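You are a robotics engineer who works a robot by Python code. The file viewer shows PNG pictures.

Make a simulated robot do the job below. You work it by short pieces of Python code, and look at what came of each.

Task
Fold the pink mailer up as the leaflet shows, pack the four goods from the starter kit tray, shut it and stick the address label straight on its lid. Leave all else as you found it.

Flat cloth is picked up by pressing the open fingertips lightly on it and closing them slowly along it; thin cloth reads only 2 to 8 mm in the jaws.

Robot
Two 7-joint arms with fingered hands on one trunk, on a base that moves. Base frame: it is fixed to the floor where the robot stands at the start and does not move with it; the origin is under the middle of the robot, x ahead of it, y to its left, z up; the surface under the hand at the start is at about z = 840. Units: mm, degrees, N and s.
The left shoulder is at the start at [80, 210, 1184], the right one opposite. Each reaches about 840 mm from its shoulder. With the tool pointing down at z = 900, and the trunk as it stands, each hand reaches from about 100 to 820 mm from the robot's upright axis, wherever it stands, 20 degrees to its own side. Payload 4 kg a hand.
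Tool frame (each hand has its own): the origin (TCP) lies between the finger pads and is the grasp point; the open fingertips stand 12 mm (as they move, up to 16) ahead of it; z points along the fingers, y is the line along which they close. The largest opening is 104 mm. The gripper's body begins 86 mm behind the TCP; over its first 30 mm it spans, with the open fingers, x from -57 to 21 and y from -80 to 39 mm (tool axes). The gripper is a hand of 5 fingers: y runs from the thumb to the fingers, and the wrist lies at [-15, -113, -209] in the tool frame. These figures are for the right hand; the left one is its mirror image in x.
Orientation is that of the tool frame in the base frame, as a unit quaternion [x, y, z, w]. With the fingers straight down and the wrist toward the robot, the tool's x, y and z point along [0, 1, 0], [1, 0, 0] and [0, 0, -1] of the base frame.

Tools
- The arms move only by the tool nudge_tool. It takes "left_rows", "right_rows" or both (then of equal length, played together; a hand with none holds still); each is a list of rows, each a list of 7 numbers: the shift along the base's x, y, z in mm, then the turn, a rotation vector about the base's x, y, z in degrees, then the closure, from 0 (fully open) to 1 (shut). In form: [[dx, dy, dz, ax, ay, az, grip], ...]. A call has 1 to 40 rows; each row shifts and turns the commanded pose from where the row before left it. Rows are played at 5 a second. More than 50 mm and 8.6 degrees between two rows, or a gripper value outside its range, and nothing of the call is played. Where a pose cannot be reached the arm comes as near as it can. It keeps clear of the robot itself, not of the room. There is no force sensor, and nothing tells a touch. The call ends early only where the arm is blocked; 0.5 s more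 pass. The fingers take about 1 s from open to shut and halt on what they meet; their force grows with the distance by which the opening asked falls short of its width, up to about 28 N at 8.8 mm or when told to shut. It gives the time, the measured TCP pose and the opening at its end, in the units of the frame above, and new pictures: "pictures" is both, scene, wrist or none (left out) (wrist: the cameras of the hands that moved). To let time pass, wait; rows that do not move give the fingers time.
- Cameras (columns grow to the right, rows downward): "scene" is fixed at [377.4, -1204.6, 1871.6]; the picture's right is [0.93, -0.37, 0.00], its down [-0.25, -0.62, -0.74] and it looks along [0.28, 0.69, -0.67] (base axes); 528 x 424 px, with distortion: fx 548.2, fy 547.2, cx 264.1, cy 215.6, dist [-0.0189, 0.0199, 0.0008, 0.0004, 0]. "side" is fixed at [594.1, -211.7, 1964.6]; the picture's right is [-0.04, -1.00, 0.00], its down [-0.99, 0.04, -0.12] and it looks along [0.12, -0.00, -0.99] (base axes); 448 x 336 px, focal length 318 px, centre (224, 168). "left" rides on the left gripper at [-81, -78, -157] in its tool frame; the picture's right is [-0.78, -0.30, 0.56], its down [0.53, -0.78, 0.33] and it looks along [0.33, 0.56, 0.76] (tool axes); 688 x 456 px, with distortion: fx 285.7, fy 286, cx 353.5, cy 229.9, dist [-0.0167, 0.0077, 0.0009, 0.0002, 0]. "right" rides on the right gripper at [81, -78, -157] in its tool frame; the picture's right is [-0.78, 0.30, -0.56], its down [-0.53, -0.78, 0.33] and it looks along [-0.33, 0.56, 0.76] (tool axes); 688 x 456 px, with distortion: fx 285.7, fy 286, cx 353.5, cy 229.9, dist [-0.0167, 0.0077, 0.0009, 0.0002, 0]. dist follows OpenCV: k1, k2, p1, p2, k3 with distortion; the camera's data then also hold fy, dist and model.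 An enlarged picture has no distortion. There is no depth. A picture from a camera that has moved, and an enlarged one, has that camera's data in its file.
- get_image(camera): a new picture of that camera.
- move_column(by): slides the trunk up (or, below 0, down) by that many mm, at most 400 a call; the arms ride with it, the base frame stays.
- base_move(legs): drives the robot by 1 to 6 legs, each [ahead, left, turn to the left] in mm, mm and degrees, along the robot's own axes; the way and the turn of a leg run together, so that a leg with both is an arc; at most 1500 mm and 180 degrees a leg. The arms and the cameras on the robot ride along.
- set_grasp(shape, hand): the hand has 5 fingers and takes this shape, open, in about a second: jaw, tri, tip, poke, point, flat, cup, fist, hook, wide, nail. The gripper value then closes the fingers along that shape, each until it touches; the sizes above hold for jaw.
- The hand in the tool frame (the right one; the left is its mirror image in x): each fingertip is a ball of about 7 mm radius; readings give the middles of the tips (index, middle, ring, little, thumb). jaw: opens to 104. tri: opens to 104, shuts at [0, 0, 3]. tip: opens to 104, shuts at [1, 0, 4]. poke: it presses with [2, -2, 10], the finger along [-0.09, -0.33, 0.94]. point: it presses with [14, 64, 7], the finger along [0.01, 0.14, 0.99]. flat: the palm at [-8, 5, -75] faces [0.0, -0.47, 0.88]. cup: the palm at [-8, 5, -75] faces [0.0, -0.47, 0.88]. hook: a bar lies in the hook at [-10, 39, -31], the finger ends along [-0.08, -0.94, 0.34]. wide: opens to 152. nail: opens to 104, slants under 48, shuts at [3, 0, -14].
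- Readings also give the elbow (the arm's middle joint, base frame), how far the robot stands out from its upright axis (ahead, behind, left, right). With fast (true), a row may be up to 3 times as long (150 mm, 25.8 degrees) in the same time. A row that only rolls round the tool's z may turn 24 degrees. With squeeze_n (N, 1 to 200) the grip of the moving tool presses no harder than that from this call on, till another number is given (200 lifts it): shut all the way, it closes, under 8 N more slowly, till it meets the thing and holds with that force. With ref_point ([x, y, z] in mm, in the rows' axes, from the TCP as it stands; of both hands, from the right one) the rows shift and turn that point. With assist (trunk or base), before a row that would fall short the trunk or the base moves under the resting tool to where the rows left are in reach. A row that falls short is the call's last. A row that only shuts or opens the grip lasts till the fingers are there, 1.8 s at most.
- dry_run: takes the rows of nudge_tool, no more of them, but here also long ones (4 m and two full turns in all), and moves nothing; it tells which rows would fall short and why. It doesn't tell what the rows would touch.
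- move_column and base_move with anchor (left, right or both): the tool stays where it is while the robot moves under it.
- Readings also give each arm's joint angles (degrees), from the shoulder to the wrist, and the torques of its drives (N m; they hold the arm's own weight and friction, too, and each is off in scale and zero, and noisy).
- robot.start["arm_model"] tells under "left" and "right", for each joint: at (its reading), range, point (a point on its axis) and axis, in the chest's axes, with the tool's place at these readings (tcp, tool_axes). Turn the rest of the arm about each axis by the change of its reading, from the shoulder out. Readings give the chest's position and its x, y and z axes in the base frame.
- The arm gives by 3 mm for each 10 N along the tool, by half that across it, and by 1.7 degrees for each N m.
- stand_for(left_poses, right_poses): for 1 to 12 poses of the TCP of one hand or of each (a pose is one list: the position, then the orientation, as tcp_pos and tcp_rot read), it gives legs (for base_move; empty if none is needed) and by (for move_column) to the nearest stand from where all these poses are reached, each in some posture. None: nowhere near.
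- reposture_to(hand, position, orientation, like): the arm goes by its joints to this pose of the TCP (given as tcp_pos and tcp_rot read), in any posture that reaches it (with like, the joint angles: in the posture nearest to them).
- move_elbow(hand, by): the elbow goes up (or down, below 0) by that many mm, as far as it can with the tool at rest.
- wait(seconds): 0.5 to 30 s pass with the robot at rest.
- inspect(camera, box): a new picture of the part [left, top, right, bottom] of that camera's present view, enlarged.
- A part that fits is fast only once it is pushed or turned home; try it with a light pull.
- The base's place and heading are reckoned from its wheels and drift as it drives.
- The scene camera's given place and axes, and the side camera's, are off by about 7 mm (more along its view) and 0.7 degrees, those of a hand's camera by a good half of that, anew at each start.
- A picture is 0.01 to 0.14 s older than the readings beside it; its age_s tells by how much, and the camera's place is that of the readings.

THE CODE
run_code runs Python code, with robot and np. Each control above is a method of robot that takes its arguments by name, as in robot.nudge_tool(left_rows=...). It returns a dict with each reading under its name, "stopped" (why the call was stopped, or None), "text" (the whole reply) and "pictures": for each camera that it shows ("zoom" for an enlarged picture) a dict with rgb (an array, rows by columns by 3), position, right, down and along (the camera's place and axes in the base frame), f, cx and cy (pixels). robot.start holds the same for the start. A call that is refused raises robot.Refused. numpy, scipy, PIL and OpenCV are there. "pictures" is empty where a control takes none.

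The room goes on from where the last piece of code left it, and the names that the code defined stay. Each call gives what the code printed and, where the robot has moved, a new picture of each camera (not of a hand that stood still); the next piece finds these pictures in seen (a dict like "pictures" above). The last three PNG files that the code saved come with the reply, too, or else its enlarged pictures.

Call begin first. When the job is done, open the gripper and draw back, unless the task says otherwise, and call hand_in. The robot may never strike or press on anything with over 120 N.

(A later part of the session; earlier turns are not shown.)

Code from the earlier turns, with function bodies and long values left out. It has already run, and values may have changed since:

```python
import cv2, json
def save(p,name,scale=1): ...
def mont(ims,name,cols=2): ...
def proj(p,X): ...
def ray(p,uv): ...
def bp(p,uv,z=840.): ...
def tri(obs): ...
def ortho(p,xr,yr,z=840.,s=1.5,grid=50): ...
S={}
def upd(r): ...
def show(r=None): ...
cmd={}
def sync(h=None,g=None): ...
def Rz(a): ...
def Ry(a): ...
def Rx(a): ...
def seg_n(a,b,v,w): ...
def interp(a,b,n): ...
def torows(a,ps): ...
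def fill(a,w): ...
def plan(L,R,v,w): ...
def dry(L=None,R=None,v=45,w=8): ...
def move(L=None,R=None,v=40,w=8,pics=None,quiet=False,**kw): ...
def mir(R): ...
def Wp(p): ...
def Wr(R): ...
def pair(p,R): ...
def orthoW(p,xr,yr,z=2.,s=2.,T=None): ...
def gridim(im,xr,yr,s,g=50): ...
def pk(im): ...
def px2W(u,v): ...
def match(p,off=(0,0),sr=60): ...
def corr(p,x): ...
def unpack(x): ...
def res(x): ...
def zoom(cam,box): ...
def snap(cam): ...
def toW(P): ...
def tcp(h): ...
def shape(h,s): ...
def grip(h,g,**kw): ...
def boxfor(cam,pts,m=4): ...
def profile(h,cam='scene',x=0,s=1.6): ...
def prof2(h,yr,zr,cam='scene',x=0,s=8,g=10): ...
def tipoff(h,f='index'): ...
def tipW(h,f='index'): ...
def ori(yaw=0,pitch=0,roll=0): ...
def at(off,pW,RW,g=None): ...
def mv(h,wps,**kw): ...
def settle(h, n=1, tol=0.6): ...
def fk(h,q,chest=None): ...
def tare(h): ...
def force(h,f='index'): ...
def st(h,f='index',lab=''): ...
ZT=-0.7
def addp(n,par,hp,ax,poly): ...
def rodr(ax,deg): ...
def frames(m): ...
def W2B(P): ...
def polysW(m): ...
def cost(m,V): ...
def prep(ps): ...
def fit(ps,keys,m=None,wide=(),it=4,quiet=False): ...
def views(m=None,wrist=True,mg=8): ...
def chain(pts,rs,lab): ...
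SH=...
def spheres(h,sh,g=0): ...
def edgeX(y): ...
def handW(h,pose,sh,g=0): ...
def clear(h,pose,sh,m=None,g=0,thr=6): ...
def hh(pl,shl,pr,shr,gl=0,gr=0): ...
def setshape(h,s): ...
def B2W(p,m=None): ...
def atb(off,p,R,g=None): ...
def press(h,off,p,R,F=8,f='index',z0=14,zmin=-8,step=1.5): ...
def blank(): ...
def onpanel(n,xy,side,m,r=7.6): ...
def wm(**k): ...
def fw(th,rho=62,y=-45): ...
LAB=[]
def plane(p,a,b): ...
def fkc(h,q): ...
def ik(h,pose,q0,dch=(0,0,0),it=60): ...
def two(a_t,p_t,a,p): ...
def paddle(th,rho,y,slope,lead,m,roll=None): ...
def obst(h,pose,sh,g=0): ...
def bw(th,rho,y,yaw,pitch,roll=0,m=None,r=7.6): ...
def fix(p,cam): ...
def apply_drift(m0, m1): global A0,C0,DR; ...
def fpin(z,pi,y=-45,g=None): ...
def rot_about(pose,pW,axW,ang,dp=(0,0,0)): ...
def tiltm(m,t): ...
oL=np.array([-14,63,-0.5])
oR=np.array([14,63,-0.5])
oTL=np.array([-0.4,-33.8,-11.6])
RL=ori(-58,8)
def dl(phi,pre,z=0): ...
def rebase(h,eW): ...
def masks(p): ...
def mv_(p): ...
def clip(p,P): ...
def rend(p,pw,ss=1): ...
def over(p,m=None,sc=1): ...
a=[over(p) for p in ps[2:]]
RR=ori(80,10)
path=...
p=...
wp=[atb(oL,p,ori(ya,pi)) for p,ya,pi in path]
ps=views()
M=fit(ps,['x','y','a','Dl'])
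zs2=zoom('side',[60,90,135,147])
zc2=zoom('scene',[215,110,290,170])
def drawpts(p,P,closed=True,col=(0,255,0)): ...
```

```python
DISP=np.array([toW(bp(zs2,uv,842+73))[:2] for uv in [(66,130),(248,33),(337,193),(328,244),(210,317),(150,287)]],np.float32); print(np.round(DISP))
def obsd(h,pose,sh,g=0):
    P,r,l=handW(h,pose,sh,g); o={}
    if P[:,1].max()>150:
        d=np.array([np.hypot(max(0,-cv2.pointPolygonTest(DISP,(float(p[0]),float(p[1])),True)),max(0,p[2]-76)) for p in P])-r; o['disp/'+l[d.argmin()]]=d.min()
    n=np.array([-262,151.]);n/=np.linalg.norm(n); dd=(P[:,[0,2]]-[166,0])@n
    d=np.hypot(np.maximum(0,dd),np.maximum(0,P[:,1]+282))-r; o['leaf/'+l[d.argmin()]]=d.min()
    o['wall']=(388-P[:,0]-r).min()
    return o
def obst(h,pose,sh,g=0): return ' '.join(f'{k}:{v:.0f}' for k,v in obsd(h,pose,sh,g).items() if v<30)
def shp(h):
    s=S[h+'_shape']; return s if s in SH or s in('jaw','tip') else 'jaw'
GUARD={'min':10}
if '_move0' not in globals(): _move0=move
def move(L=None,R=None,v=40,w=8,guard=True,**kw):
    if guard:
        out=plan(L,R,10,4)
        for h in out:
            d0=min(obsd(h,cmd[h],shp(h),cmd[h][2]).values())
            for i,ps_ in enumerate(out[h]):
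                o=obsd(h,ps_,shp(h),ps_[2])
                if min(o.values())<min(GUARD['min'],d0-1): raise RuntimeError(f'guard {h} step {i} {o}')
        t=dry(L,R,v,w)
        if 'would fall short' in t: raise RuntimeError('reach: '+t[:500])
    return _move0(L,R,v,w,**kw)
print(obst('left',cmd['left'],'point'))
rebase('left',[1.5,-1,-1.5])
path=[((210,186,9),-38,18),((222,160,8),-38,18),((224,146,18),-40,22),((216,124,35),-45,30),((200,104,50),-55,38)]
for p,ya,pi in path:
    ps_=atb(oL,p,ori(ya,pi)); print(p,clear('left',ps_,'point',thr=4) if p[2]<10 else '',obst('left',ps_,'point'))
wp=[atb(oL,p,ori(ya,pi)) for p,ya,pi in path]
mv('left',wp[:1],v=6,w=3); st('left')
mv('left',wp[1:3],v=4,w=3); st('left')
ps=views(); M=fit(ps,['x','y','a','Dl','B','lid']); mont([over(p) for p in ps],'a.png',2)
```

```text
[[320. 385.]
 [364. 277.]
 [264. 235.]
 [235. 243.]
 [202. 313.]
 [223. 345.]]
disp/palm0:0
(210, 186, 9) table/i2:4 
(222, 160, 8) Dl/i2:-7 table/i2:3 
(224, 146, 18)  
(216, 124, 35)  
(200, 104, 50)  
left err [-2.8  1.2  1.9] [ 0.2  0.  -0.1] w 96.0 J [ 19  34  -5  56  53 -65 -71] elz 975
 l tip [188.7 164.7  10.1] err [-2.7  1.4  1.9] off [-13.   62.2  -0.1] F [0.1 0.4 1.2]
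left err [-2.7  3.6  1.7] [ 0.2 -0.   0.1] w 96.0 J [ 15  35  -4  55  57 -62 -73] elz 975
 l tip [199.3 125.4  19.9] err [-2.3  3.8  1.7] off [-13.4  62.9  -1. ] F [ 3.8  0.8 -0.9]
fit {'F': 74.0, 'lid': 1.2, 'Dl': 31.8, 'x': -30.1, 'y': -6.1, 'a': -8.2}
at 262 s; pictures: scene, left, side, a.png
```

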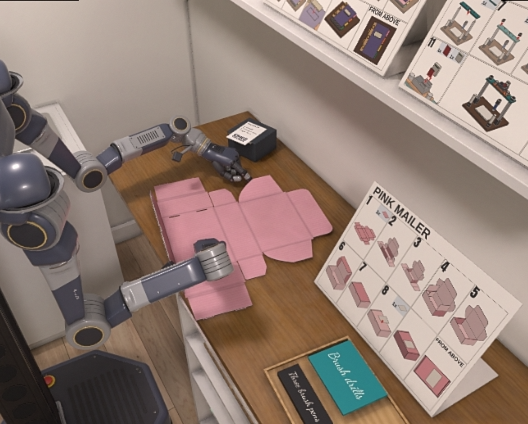

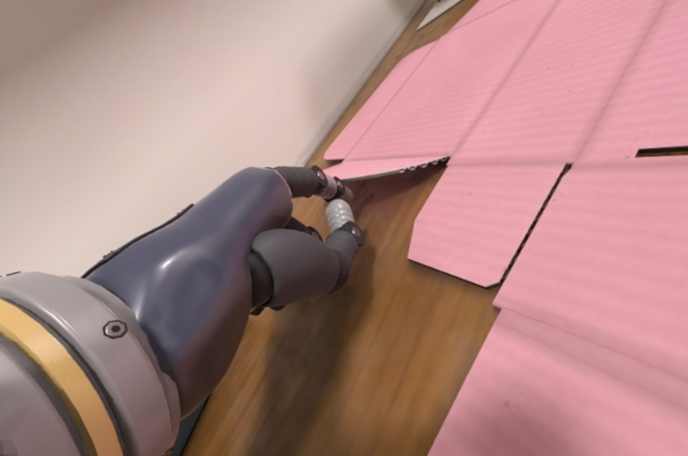

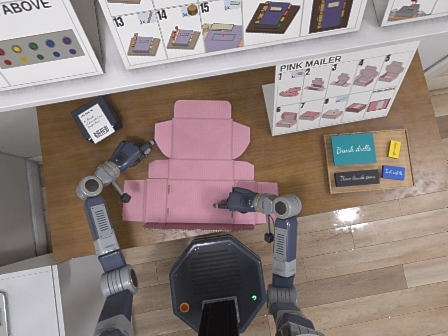

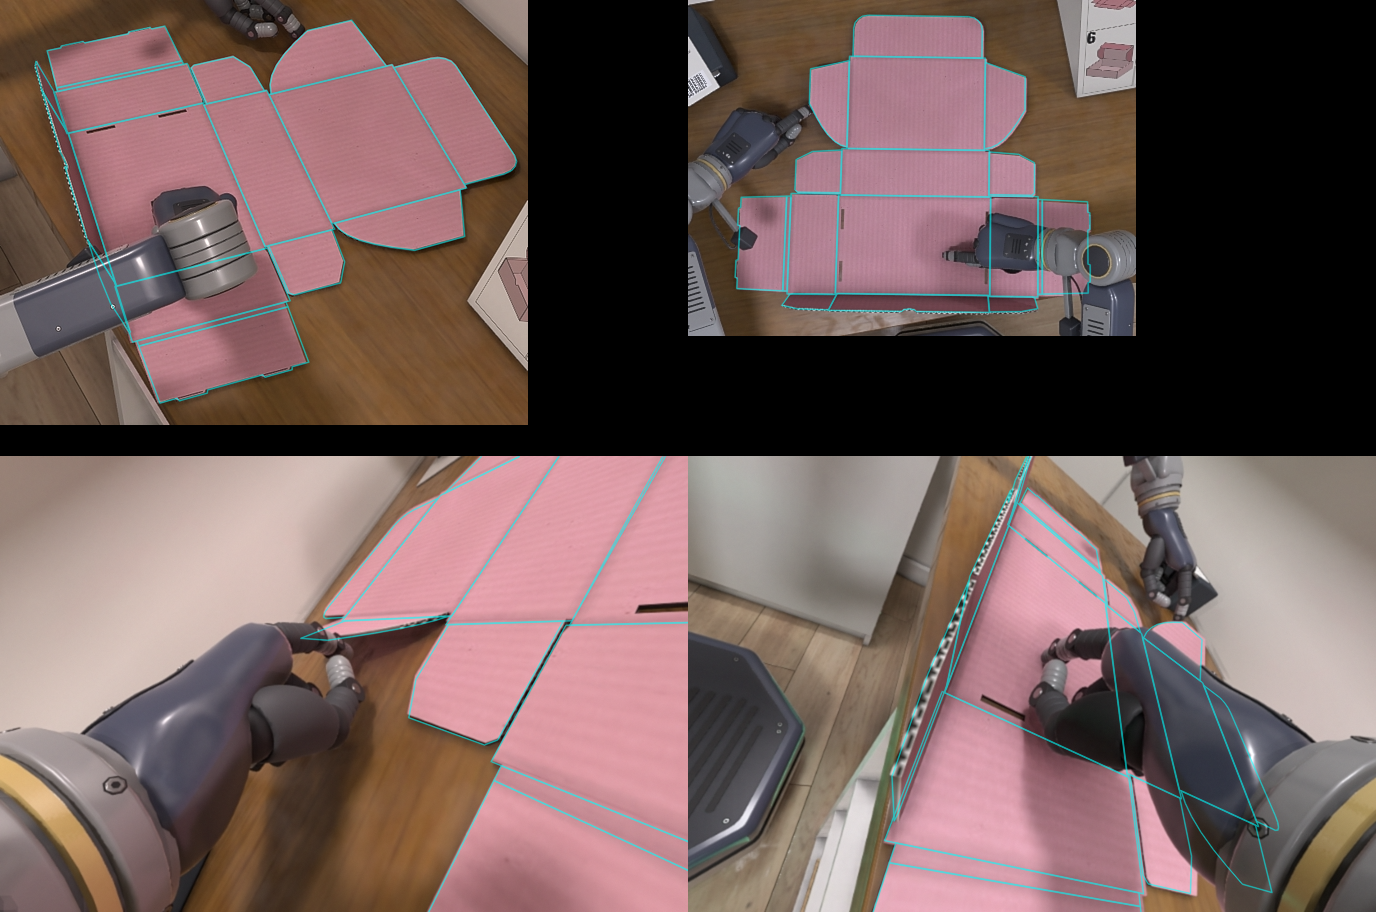

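```python
def toB(p,m=None):
    m=m or M; return rodr([0,0,1],-m['a'])@(np.array(p,float)-[m['x'],m['y'],0])
print(toB(tipW('left')))
rebase('left',[-2,2,1.5])
path=[((207,165,24),-42,28),((204,158,38),-48,38),((198,148,52),-55,45)]
wp=[atb(oL,p,ori(ya,pi)) for p,ya,pi in path]
mv('left',wp,v=4,w=3); st('left')
ps=views(); M=fit(ps,['x','y','a','Dl','B','lid',{'B':1,'lid':-1},{'lid':1,'Dl':-1}],wide=['B']); mont([over(p) for p in ps],'a.png',2); print(toB(tipW('left')))
```

```text
[208.35421716 162.93739834  19.91146715]
left err [ 0.9  0.8 -1.8] [0.1 0.1 0.4] w 96.0 J [  17   54    6    8   82  -78 -117] elz 1041
 l tip [189.7 112.8  49.8] err [ 1.   0.7 -1.8] off [-12.8  63.2   0.1] F [ 7.3  0.5 -4. ]
fit {'F': 74.0, 'B': 7.0, 'lid': 2.8, 'Dl': 48.8, 'x': -29.9, 'y': -6.6, 'a': -8.3}
[199.88258523 150.07646507  49.79717944]
at 265 s; pictures: scene, left, side, a.png
```

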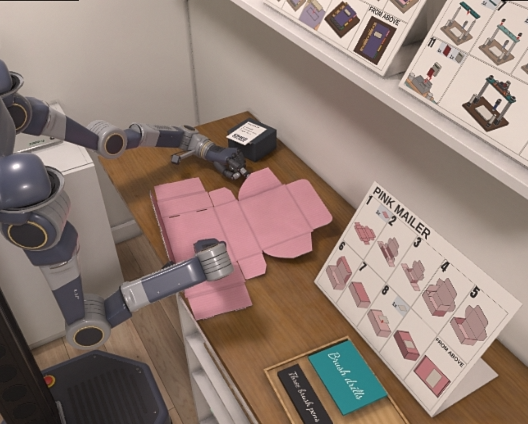

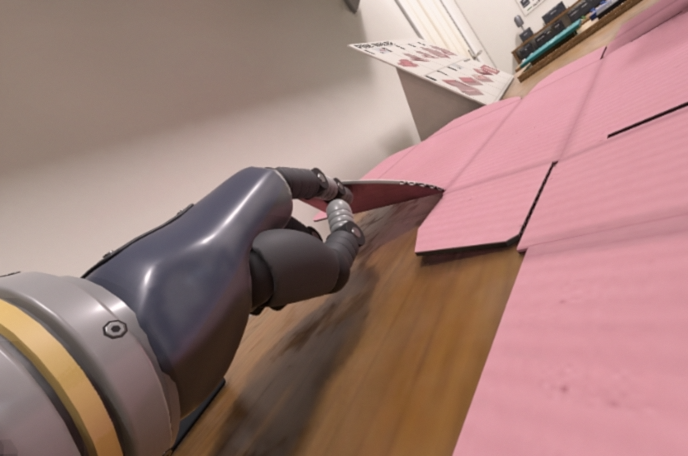

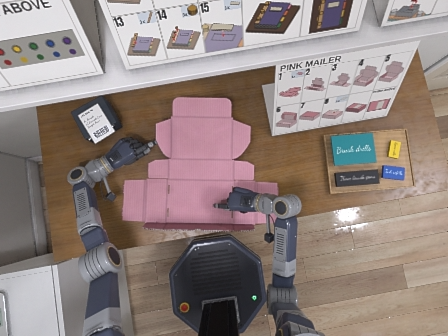

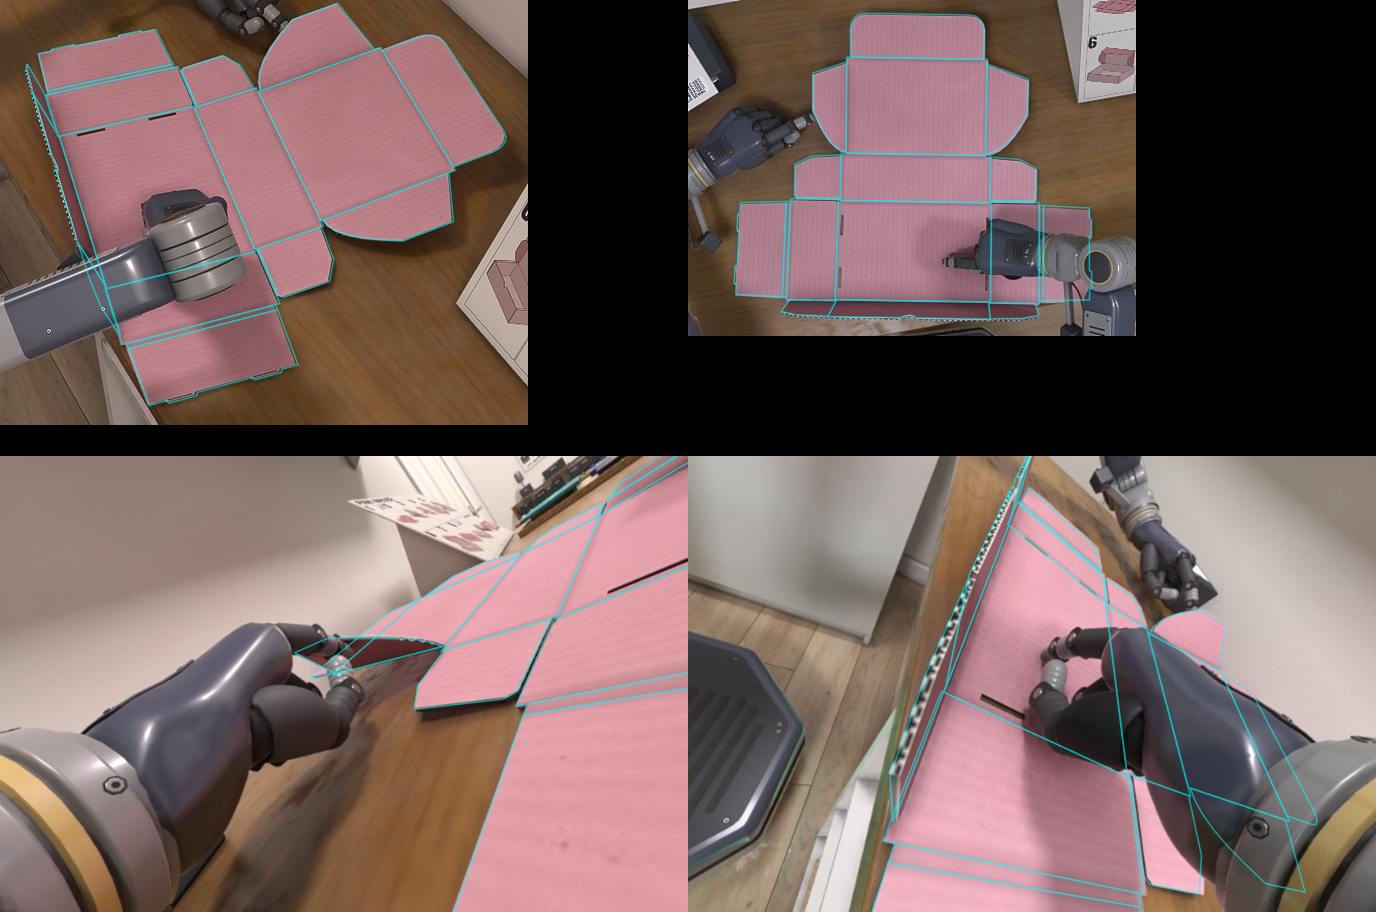

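```python
LK=['x','y','a','Dl','Dr','B','lid',{'B':1,'lid':-1},{'lid':1,'Dl':-1}]
for p,pi in [((201,152,58),48),((200,153,66),52),((198,154,75),55)]:
    mv('left',[atb(oL,p,ori(-55,pi))],v=3,w=2,quiet=True)
    ps=views(); M=fit(ps,LK[3:]); print(np.round(toB(tipW('left'))), 'h',np.round(onpanel('lid',(230,-107),0,M),0))
mont([over(p) for p in ps],'a.png',2)
```

```text
left err [-3.2 -2.2 -0. ] [1.1 0.7 0.6] w 0.0 J [  18   56    7    4   83  -79 -120] elz 1047
fit {'F': 74.0, 'B': 11.0, 'lid': -1.0, 'Dl': 50.2, 'Dr': -0.2, 'x': -29.9, 'y': -6.6, 'a': -8.3}
[198. 149.  56.] h [ 180. -146.   28.]
left err [-3.   0.4 -2.9] [3.1 1.9 0.5] w 95.9 J [  18   57    8    2   84  -80 -122] elz 1048
fit {'F': 74.0, 'B': 9.5, 'lid': 1.0, 'Dl': 52.8, 'Dr': 0.8, 'x': -29.9, 'y': -6.6, 'a': -8.3}
[200. 151.  60.] h [ 180. -146.   27.]
left err [-3.1  0.5 -4.3] [4.  2.3 0.6] w 0.0 J [  18   56    8    2   84  -81 -122] elz 1042
fit {'F': 74.0, 'B': 10.5, 'lid': 1.5, 'Dl': 55.0, 'Dr': 1.2, 'x': -29.9, 'y': -6.6, 'a': -8.3}
[197. 151.  67.] h [ 179. -145.   30.]
at 268 s; pictures: scene, left, side, a.png
```

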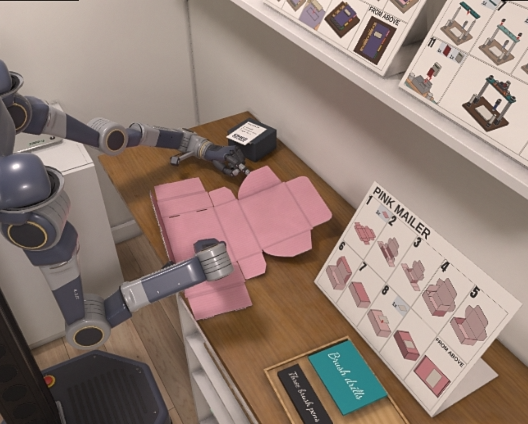

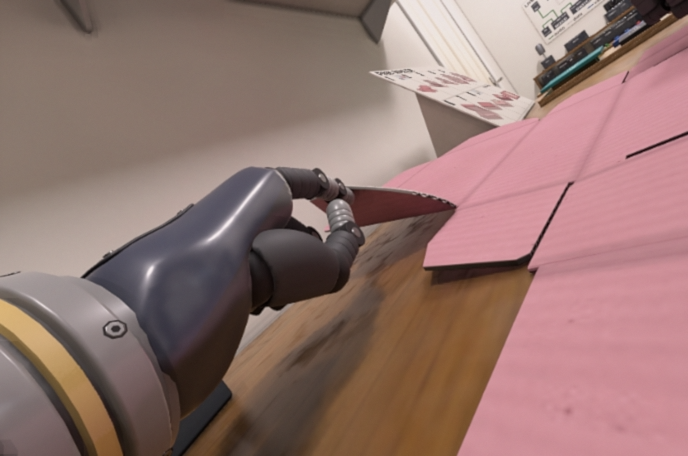

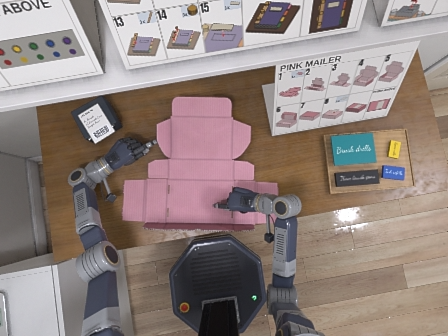

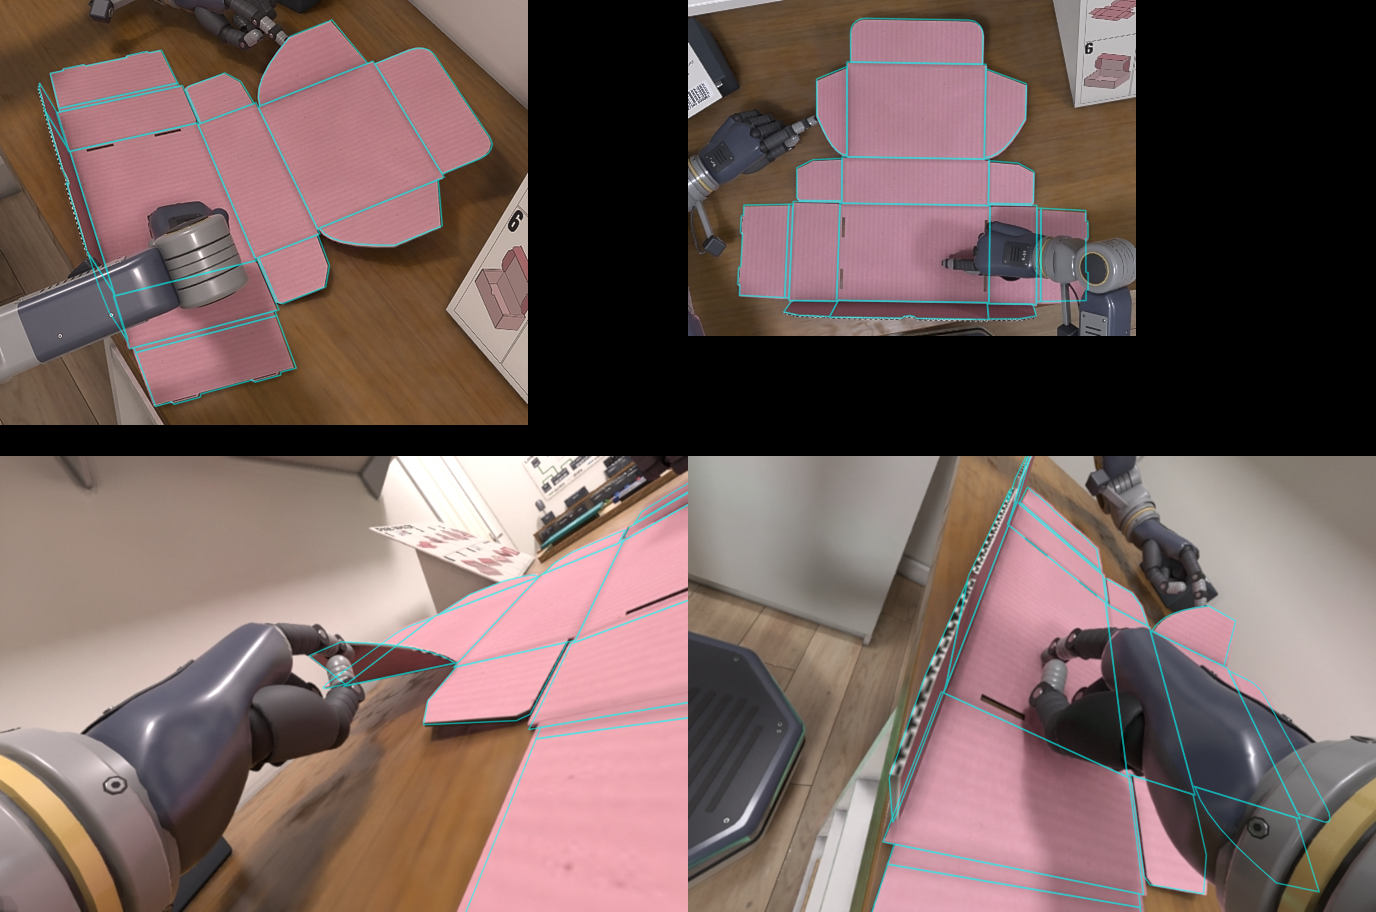

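```python
_obsd0=obsd
def obsd(h,pose,sh,g=0):
    o=_obsd0(h,pose,sh,g); P,r,l=handW(h,pose,sh,g); k=np.array([x[:3] in('wri','cam') for x in l])
    o['wrist-table']=(np.hypot(np.maximum(0,edgeX(P[k,1])-P[k,0]),np.maximum(0,P[k,2]-ZT))-r[k]).min()
    return o
mv('left',[atb(oL,(198,152,67),ori(-52,44))],v=3,w=2,guard=False); st('left')
p=toW(cmd['right'][0]+cmd['right'][1].apply(oR))
mv('right',[at(oR,p+[0,0,14],Rz(-5.4)*RR)],v=2,quiet=True)
upd(robot.wait(seconds=1))
ps=views(); M=fit(ps,LK); print(np.round(toB(tipW('left'))), 'h',np.round(onpanel('lid',(230,-107),0,M),0))
mont([over(p) for p in ps[:2]],'a.png',2)
```

```text
left err [-4.8 -0.1 -3.8] [3.7 2.1 1. ] w 96.0 J [  17   43    1   33   79  -75 -101] elz 1001
 l tip [185.2 112.9  59.1] err [-4.7  0.4 -3.8] off [-14.2  62.4  -0.2] F [ 5.5  0.1 -2.2]
fit {'F': 74.0, 'B': -0.5, 'lid': -0.5, 'Dl': 36.0, 'Dr': 2.8, 'x': -30.4, 'y': -7.4, 'a': -8.3}
[197. 149.  59.] h [ 182. -147.   -2.]
at 273 s; pictures: scene, right, left, side, a.png
```

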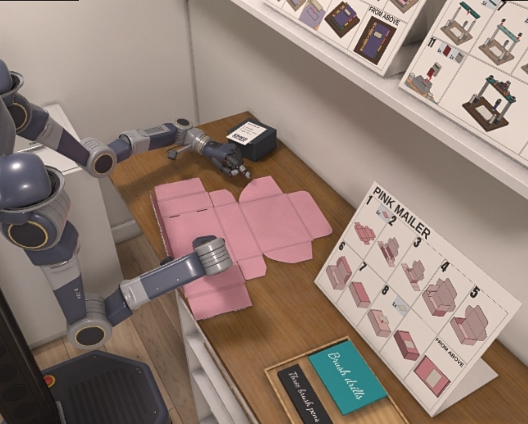

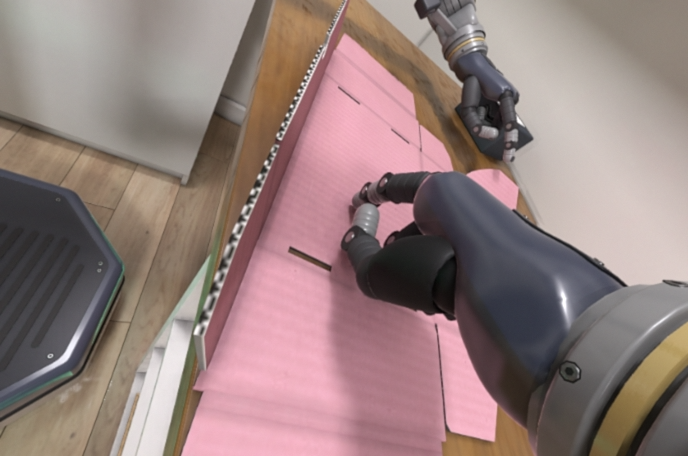

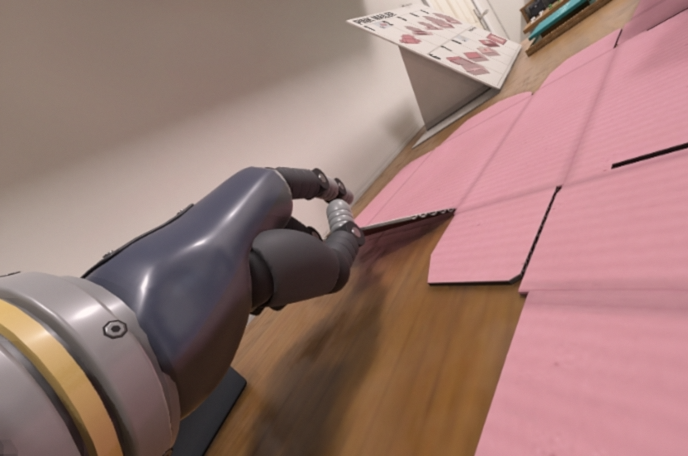

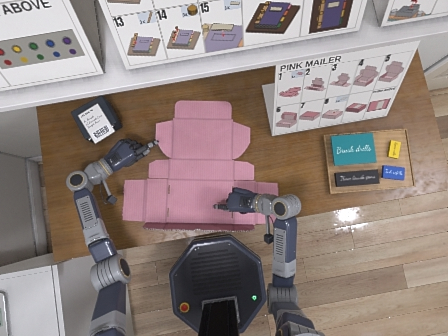

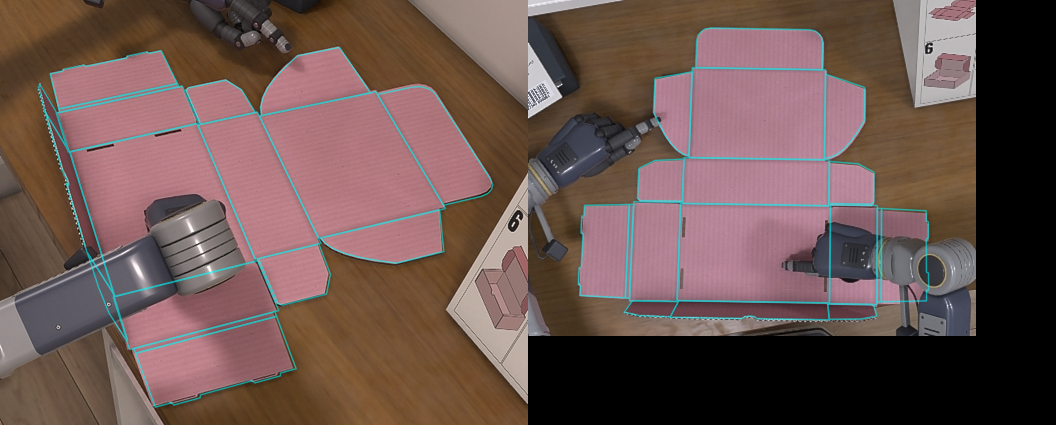

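```python
sync('left'); M.update(B=0,lid=0,Dr=0)
zR=press('right',oR,[-15,-50],RR,F=11)
RL=ori(-45,22)
def dpush(phi,s=48,x=215): return at(oL,onpanel('Dl',(x,107.5+s),-1,wm(Dl=phi)),Rz(M['a'])*RL)
wp=[atb(oL,(185,185,62),ori(-42,30)),atb(oL,(195,182,22),ori(-40,22)),dpush(30),dpush(45),dpush(60),dpush(75),dpush(90),dpush(100),dpush(108)]
for w_,ph in zip(wp,(36,36,36,45,60,75,90,100,108)): print(ph,clear('left',w_,'point',wm(Dl=ph),thr=4),obst('left',w_,'point'))
mv('left',wp,v=8); st('left')
ps=views(); M=fit(ps,LK,wide=['Dl'])
mv('left',[dpush(90),dpush(70),dpush(55),atb(oL,(170,190,90),RL)],v=12)
ps=views(); M=fit(ps,LK,wide=['Dl']); mont([over(p) for p in ps[:2]],'a.png',2)
```

```text
press z=-3.0 r tip [-51.2 -56.4   5.8] err [ 1.  -1.1  6.6] off [13.7 62.9 -1.4] F [-0.4 -0.1 11.4]
36  
36  
36 Dl/i2:-3 Dl/i1:1 
45 Dl/i2:-5 Dl/i1:2 
60 Dl/i2:-1 
75 Dl/i2:-1 
90 Dl/i2:-1 
100 Dl/i2:-0 
108 Dl/i2:-0 
left err [-1.1  2.2  0.2] [0.3 0.4 0.2] w 0.0 J [ 11  39  -8  54  58 -64 -70] elz 986
 l tip [197.   61.9  47.1] err [-0.9  2.3  0.2] off [-13.8  63.5   0.5] F [ 2.2  2.4 -0.1]
fit {'F': 74.0, 'B': 3.8, 'lid': -1.0, 'Dl': 103.5, 'Dr': 1.0, 'x': -28.6, 'y': -9.6, 'a': -10.3}
left err [-1.3  1.   0.8] [ 0.2 -0.1  0. ] w 96.0 J [ 21  41  -6  59  60 -80 -73] elz 992
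fit {'F': 74.0, 'B': 0.8, 'lid': -1.5, 'Dl': 67.0, 'x': -28.9, 'y': -9.1, 'a': -10.2}
at 288 s; pictures: scene, right, left, side, a.png
```

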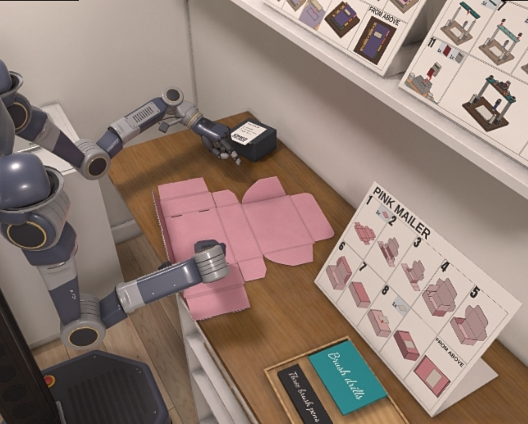

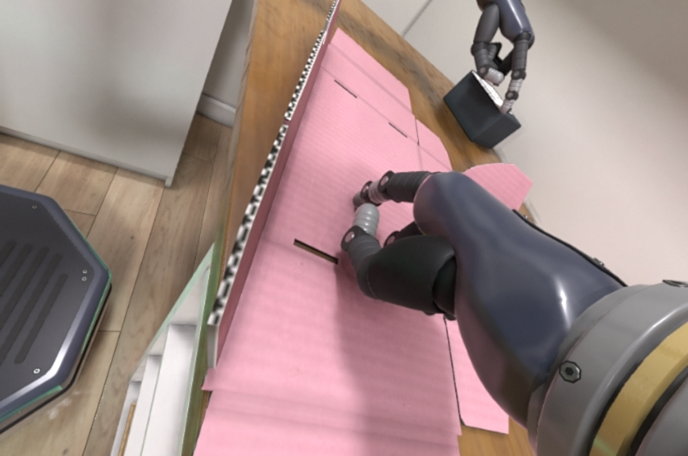

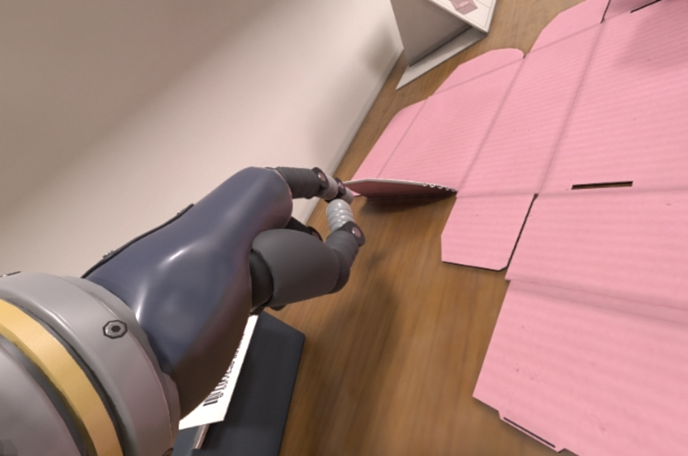

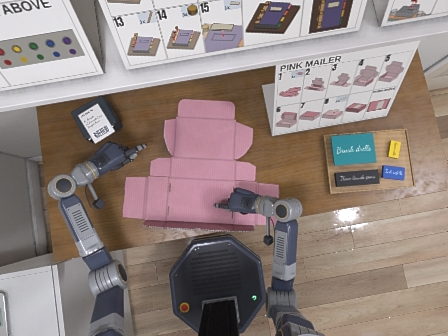

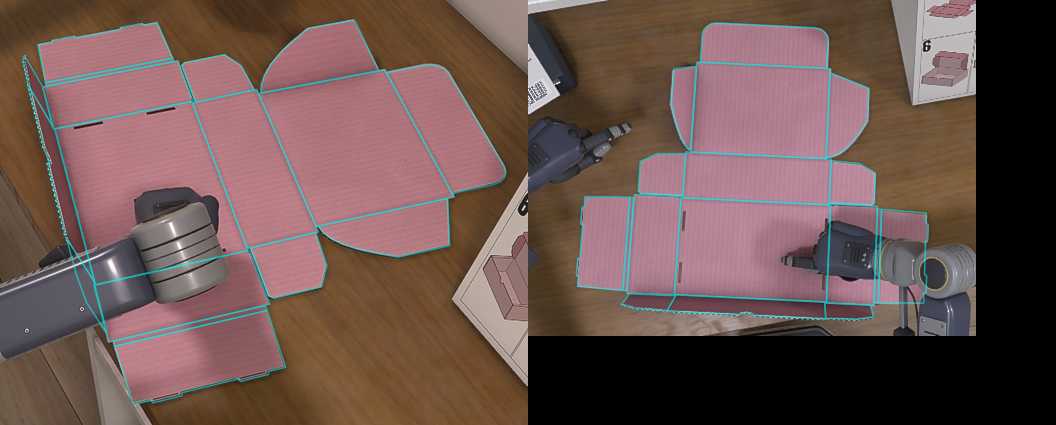

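```python
M.update(B=0,lid=0)
setshape('left','tip'); grip('left',0.6); upd(robot.wait(seconds=0.5)); print(S['left_fingertips'])
oP=np.array([-1,-1,3.5])
def dpin(m,back=0,tilt=45,g=None,roll=14):
    P=onpanel('Dl',(256,107.5+50),0,m)
    t=np.radians(tilt); R=Rz(m['a'])*Rx(-roll)*two((0,0,1),(0,1,0),(np.sin(t),0,-np.cos(t)),(0,-1,0))
    return at(oP,P-back*R.apply([0,0,1]),R,g)
for th in (0,30,60,95):
    mm=wm(B=th,lid=8 if th else 0); w_=dpin(mm,roll=14*np.cos(np.radians(th))); print(th,clear('left',w_,'tip',mm,g=1,thr=5),'|',obst('left',w_,'tip',1),hh(w_,'tip',cmd['right'],'point',1),'|',clear('right',cmd['right'],'point',mm))
print(clear('left',dpin(M,25),'tip',g=0.6),'|',clear('left',dpin(M,0),'tip',g=0.6))
print(dry(L=[dpin(M,70),dpin(M,0)]+[dpin(wm(B=th,lid=8),roll=14*np.cos(np.radians(th))) for th in range(15,96,20)])[:400])
```

```text
[[1.0, 27.8, 4.2], [8.8, -3.4, -46.8], [25.0, -6.1, -55.0], [37.0, -8.4, -62.0], [-0.3, -29.0, 2.9]]
0 Dl/t2:-3 Dl/i2:-3 |  hands 251 palm0-palm0 | table/i2:-7 base/i2:-5
30 Dl/t2:-3 Dl/i2:-3 |  hands 247 i0-palm0 | table/i2:-7 base/i2:-5
60 Dl/t2:-4 Dl/i2:-3 |  hands 235 m1-palm0 | table/i2:-7 base/i2:-5
95 Dl/t2:-3 Dl/i2:-3 |  hands 208 m1-palm0 | table/i2:-7 base/i2:-5
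 | 
every row is in reach
left fingertips at the last pose, as now bent (base frame): [[616.0, -44.0, 1009.0], [589.0, -12.0, 1053.0], [595.0, -9.0, 1070.0], [598.0, -9.0, 1083.0], [620.0, 12.0, 1012.0]]
at 292 s; pictures: scene, left, side
```

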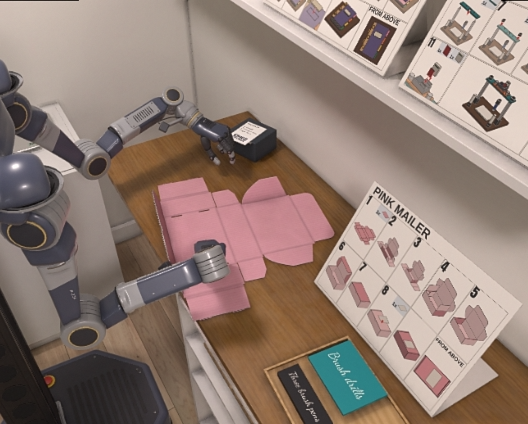

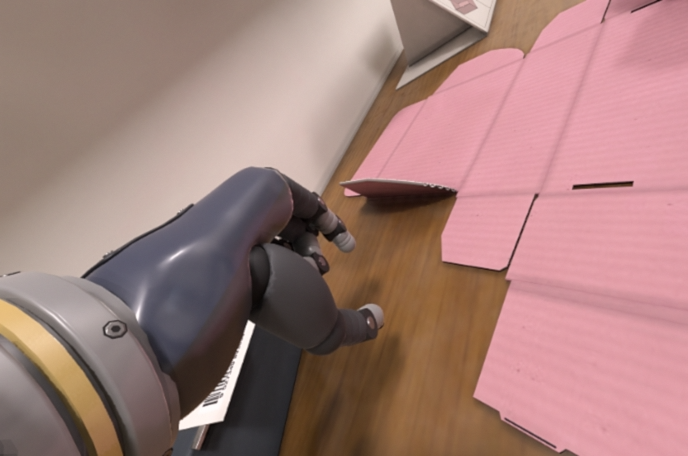

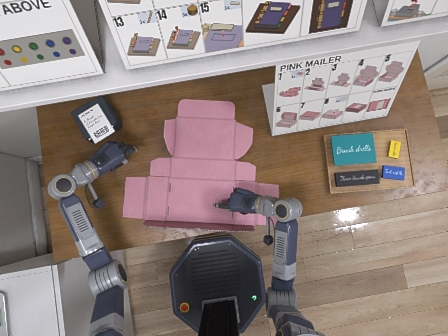

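```python
mv('left',[(cmd['left'][0]+[0,0,35],None),dpin(M,70)],v=20); mv('left',[dpin(M,0)],v=8); st('left')
grip('left',1,squeeze_n=18); print(S['left_width'],S['left_fingertips'])
a=zoom('left',[270,200,430,340])['rgb']
p=toW(cmd['right'][0]+cmd['right'][1].apply(oR))
mv('right',[(cmd['right'][0]+[0,0,22],None)],v=6,quiet=True)
c=B2W([-60,0,0])
wp=[rot_about(cmd['left'],c,[0,0,1],t) for t in (3,6,9,11.5)]
mv('left',wp,v=5,w=2); st('left')
M['a']+=10;M['y']+=10
ps=views(); M=fit(ps,LK); mont([over(p) for p in ps[:2]]+[a],'a.png',2); print(toB(tipW('left')),toB(tipW('left','thumb')))
```

```text
left err [-1.4 -0.6 -1.4] [-0.  -0.3 -0. ] w 42.4 J [  11   43  -10   57   68  -71 -119] elz 996
left err [ 0.4 -0.5  1.8] [-0.1 -0.2  0.1] w 42.4 J [   5   53   -7   30   73  -63 -134] elz 1036
 l tip [242.9  42.3  56. ] err [ 0.3 -0.6  1.8] off [ 1.  27.8  4.2] F [ 2.8 -1.3 -1.3]
0.2 [[-1.9, 2.8, 4.2], [9.1, -2.5, -57.7], [23.4, -6.0, -63.8], [37.1, -6.7, -70.4], [-0.4, -9.5, 2.8]]
right err [ 0.2 -2.9  0.8] [ 0.1  0.1 -0. ] w 96.0 J [ 25   8 -16  98  49 -94 -72] elz 934
left err [-3.  -1.2  0.5] [ 0.2 -0.2  0.2] w 0.2 J [  13   40  -10   52   68  -59 -121] elz 990
 l tip [222.  130.7  46.6] err [-3.1 -0.9  0.5] off [-1.9  2.8  4.2] F [ 3.9 -1.4 -0. ]
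fit {'F': 74.0, 'B': -1, 'lid': 1, 'Dl': 71.5, 'Dr': 0.8, 'x': -28.6, 'y': 1.6, 'a': 2.2}
[255.36790435 119.49283625  46.58983363] [255.66671591 131.64425894  45.33937843]
at 305 s; pictures: scene, right, left, side, a.png
```

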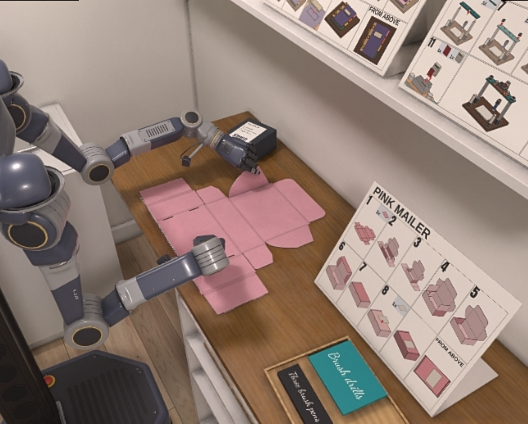

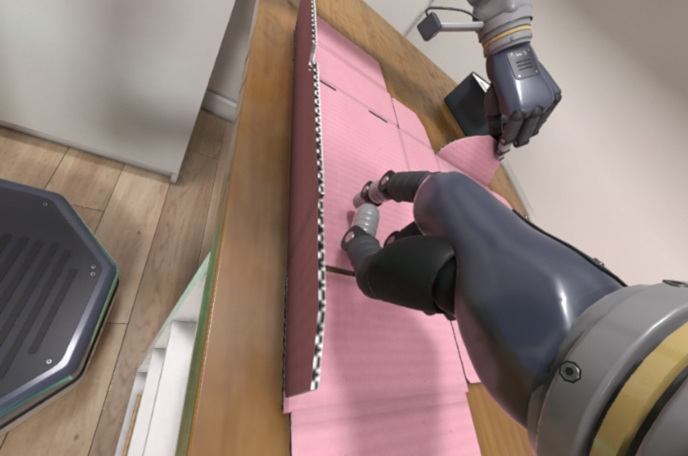

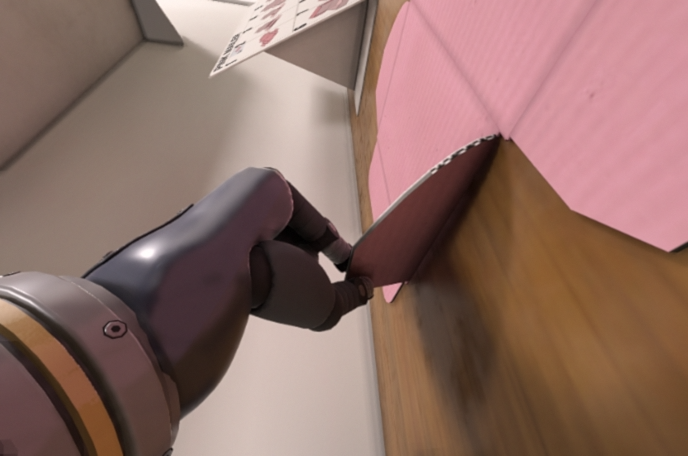

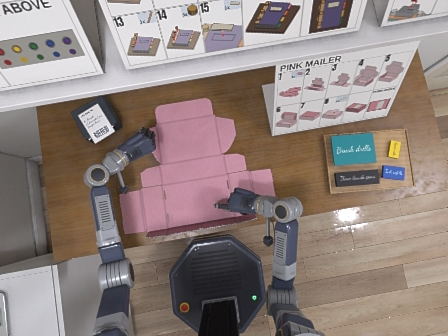

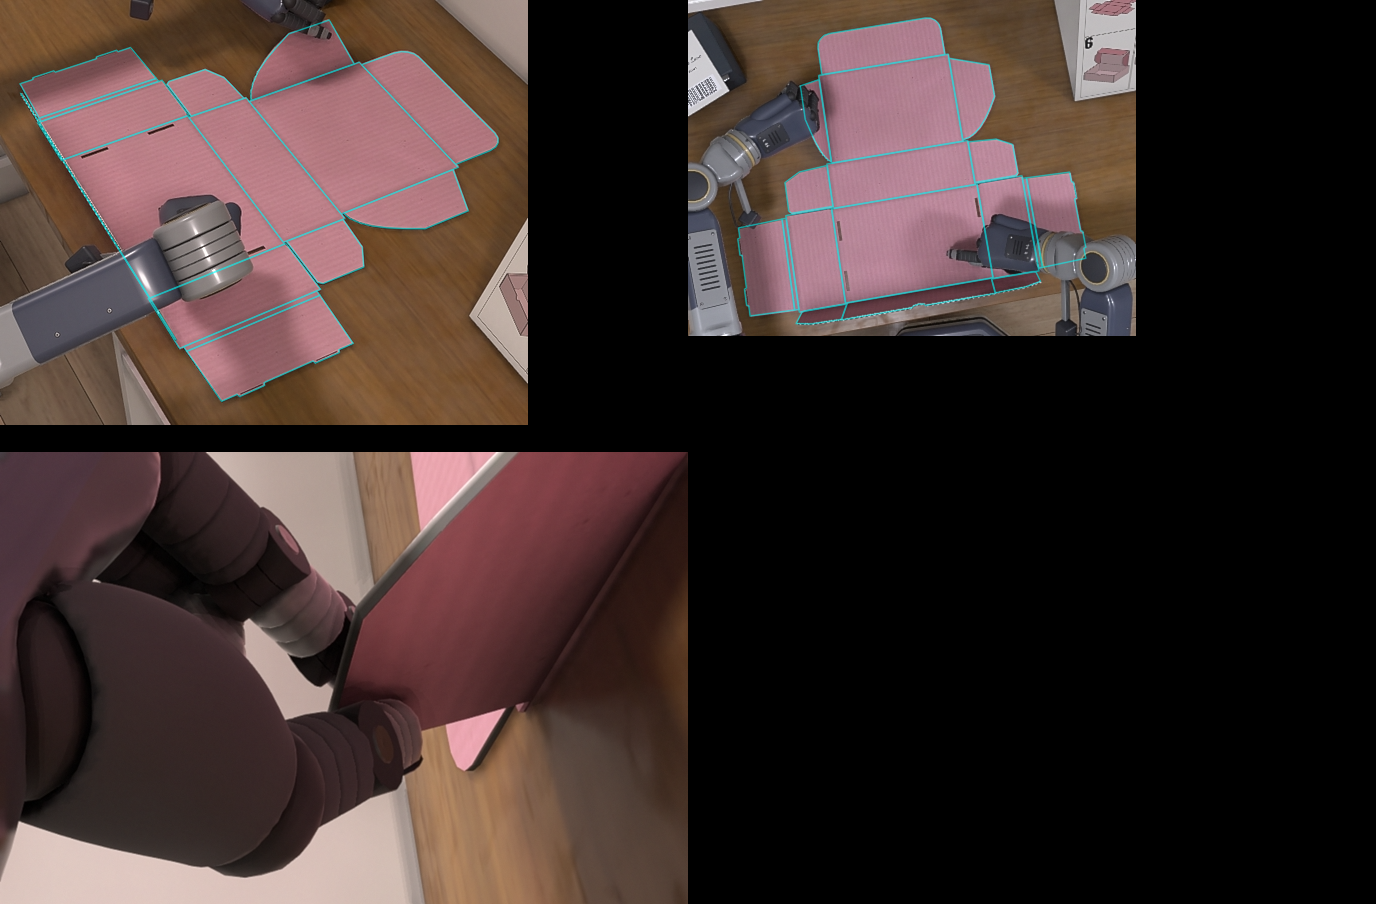

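```python
M.update(B=0,lid=0,Dr=0,Dl=70)
zR=press('right',oR,[-20,-50],RR,F=12)
M1=dict(M); d0=cmd['left'][0]-dpin(M1)[0]; print(d0)
def lift(th,lid):
    w_=dpin(dict(M1,B=th,lid=lid),roll=14*np.cos(np.radians(th+lid))); return (w_[0]+d0,w_[1],None)
mv('left',[lift(0,5),lift(5,8),lift(15,8),lift(25,8),lift(35,8),lift(45,8)],v=10); st('left')
mm=wm(B=45,lid=8); ps=views(mm); M=fit(ps,LK+['T'],m=mm); mont([over(p) for p in ps],'a.png',2); print(S['left_width'])
```

```text
right err [ 0.7 -3.9 -0.6] [-0.2  0.3 -0. ] w 96.0 J [ 23  17 -17  88  52 -98 -78] elz 942
press z=-3.0 r tip [-46.4 -50.2   5.6] err [-0.3 -1.9  5.7] off [13.8 64.3 -1.5] F [-1.1 -2.3 12.6]
[ 2.71988243e+00  1.83360745e-03 -9.59388367e-01]
left err [ 0.9 -1.1  2.2] [0.1 0.2 0.1] w 0.2 J [ 18  32 -14  93  52 -77 -92] elz 969
 l tip [124.3 126.7 166.6] err [ 0.8 -1.2  2.2] off [-1.9  2.8  4.2] F [-4.6  1.1  0.5]
fit {'F': 74.0, 'B': 45.5, 'lid': 5.0, 'T': -7.2, 'Dl': 85.8, 'Dr': -2.0, 'x': -30.1, 'y': 4.1, 'a': 3.7}
0.2
at 316 s; pictures: scene, right, left, side, a.png
```

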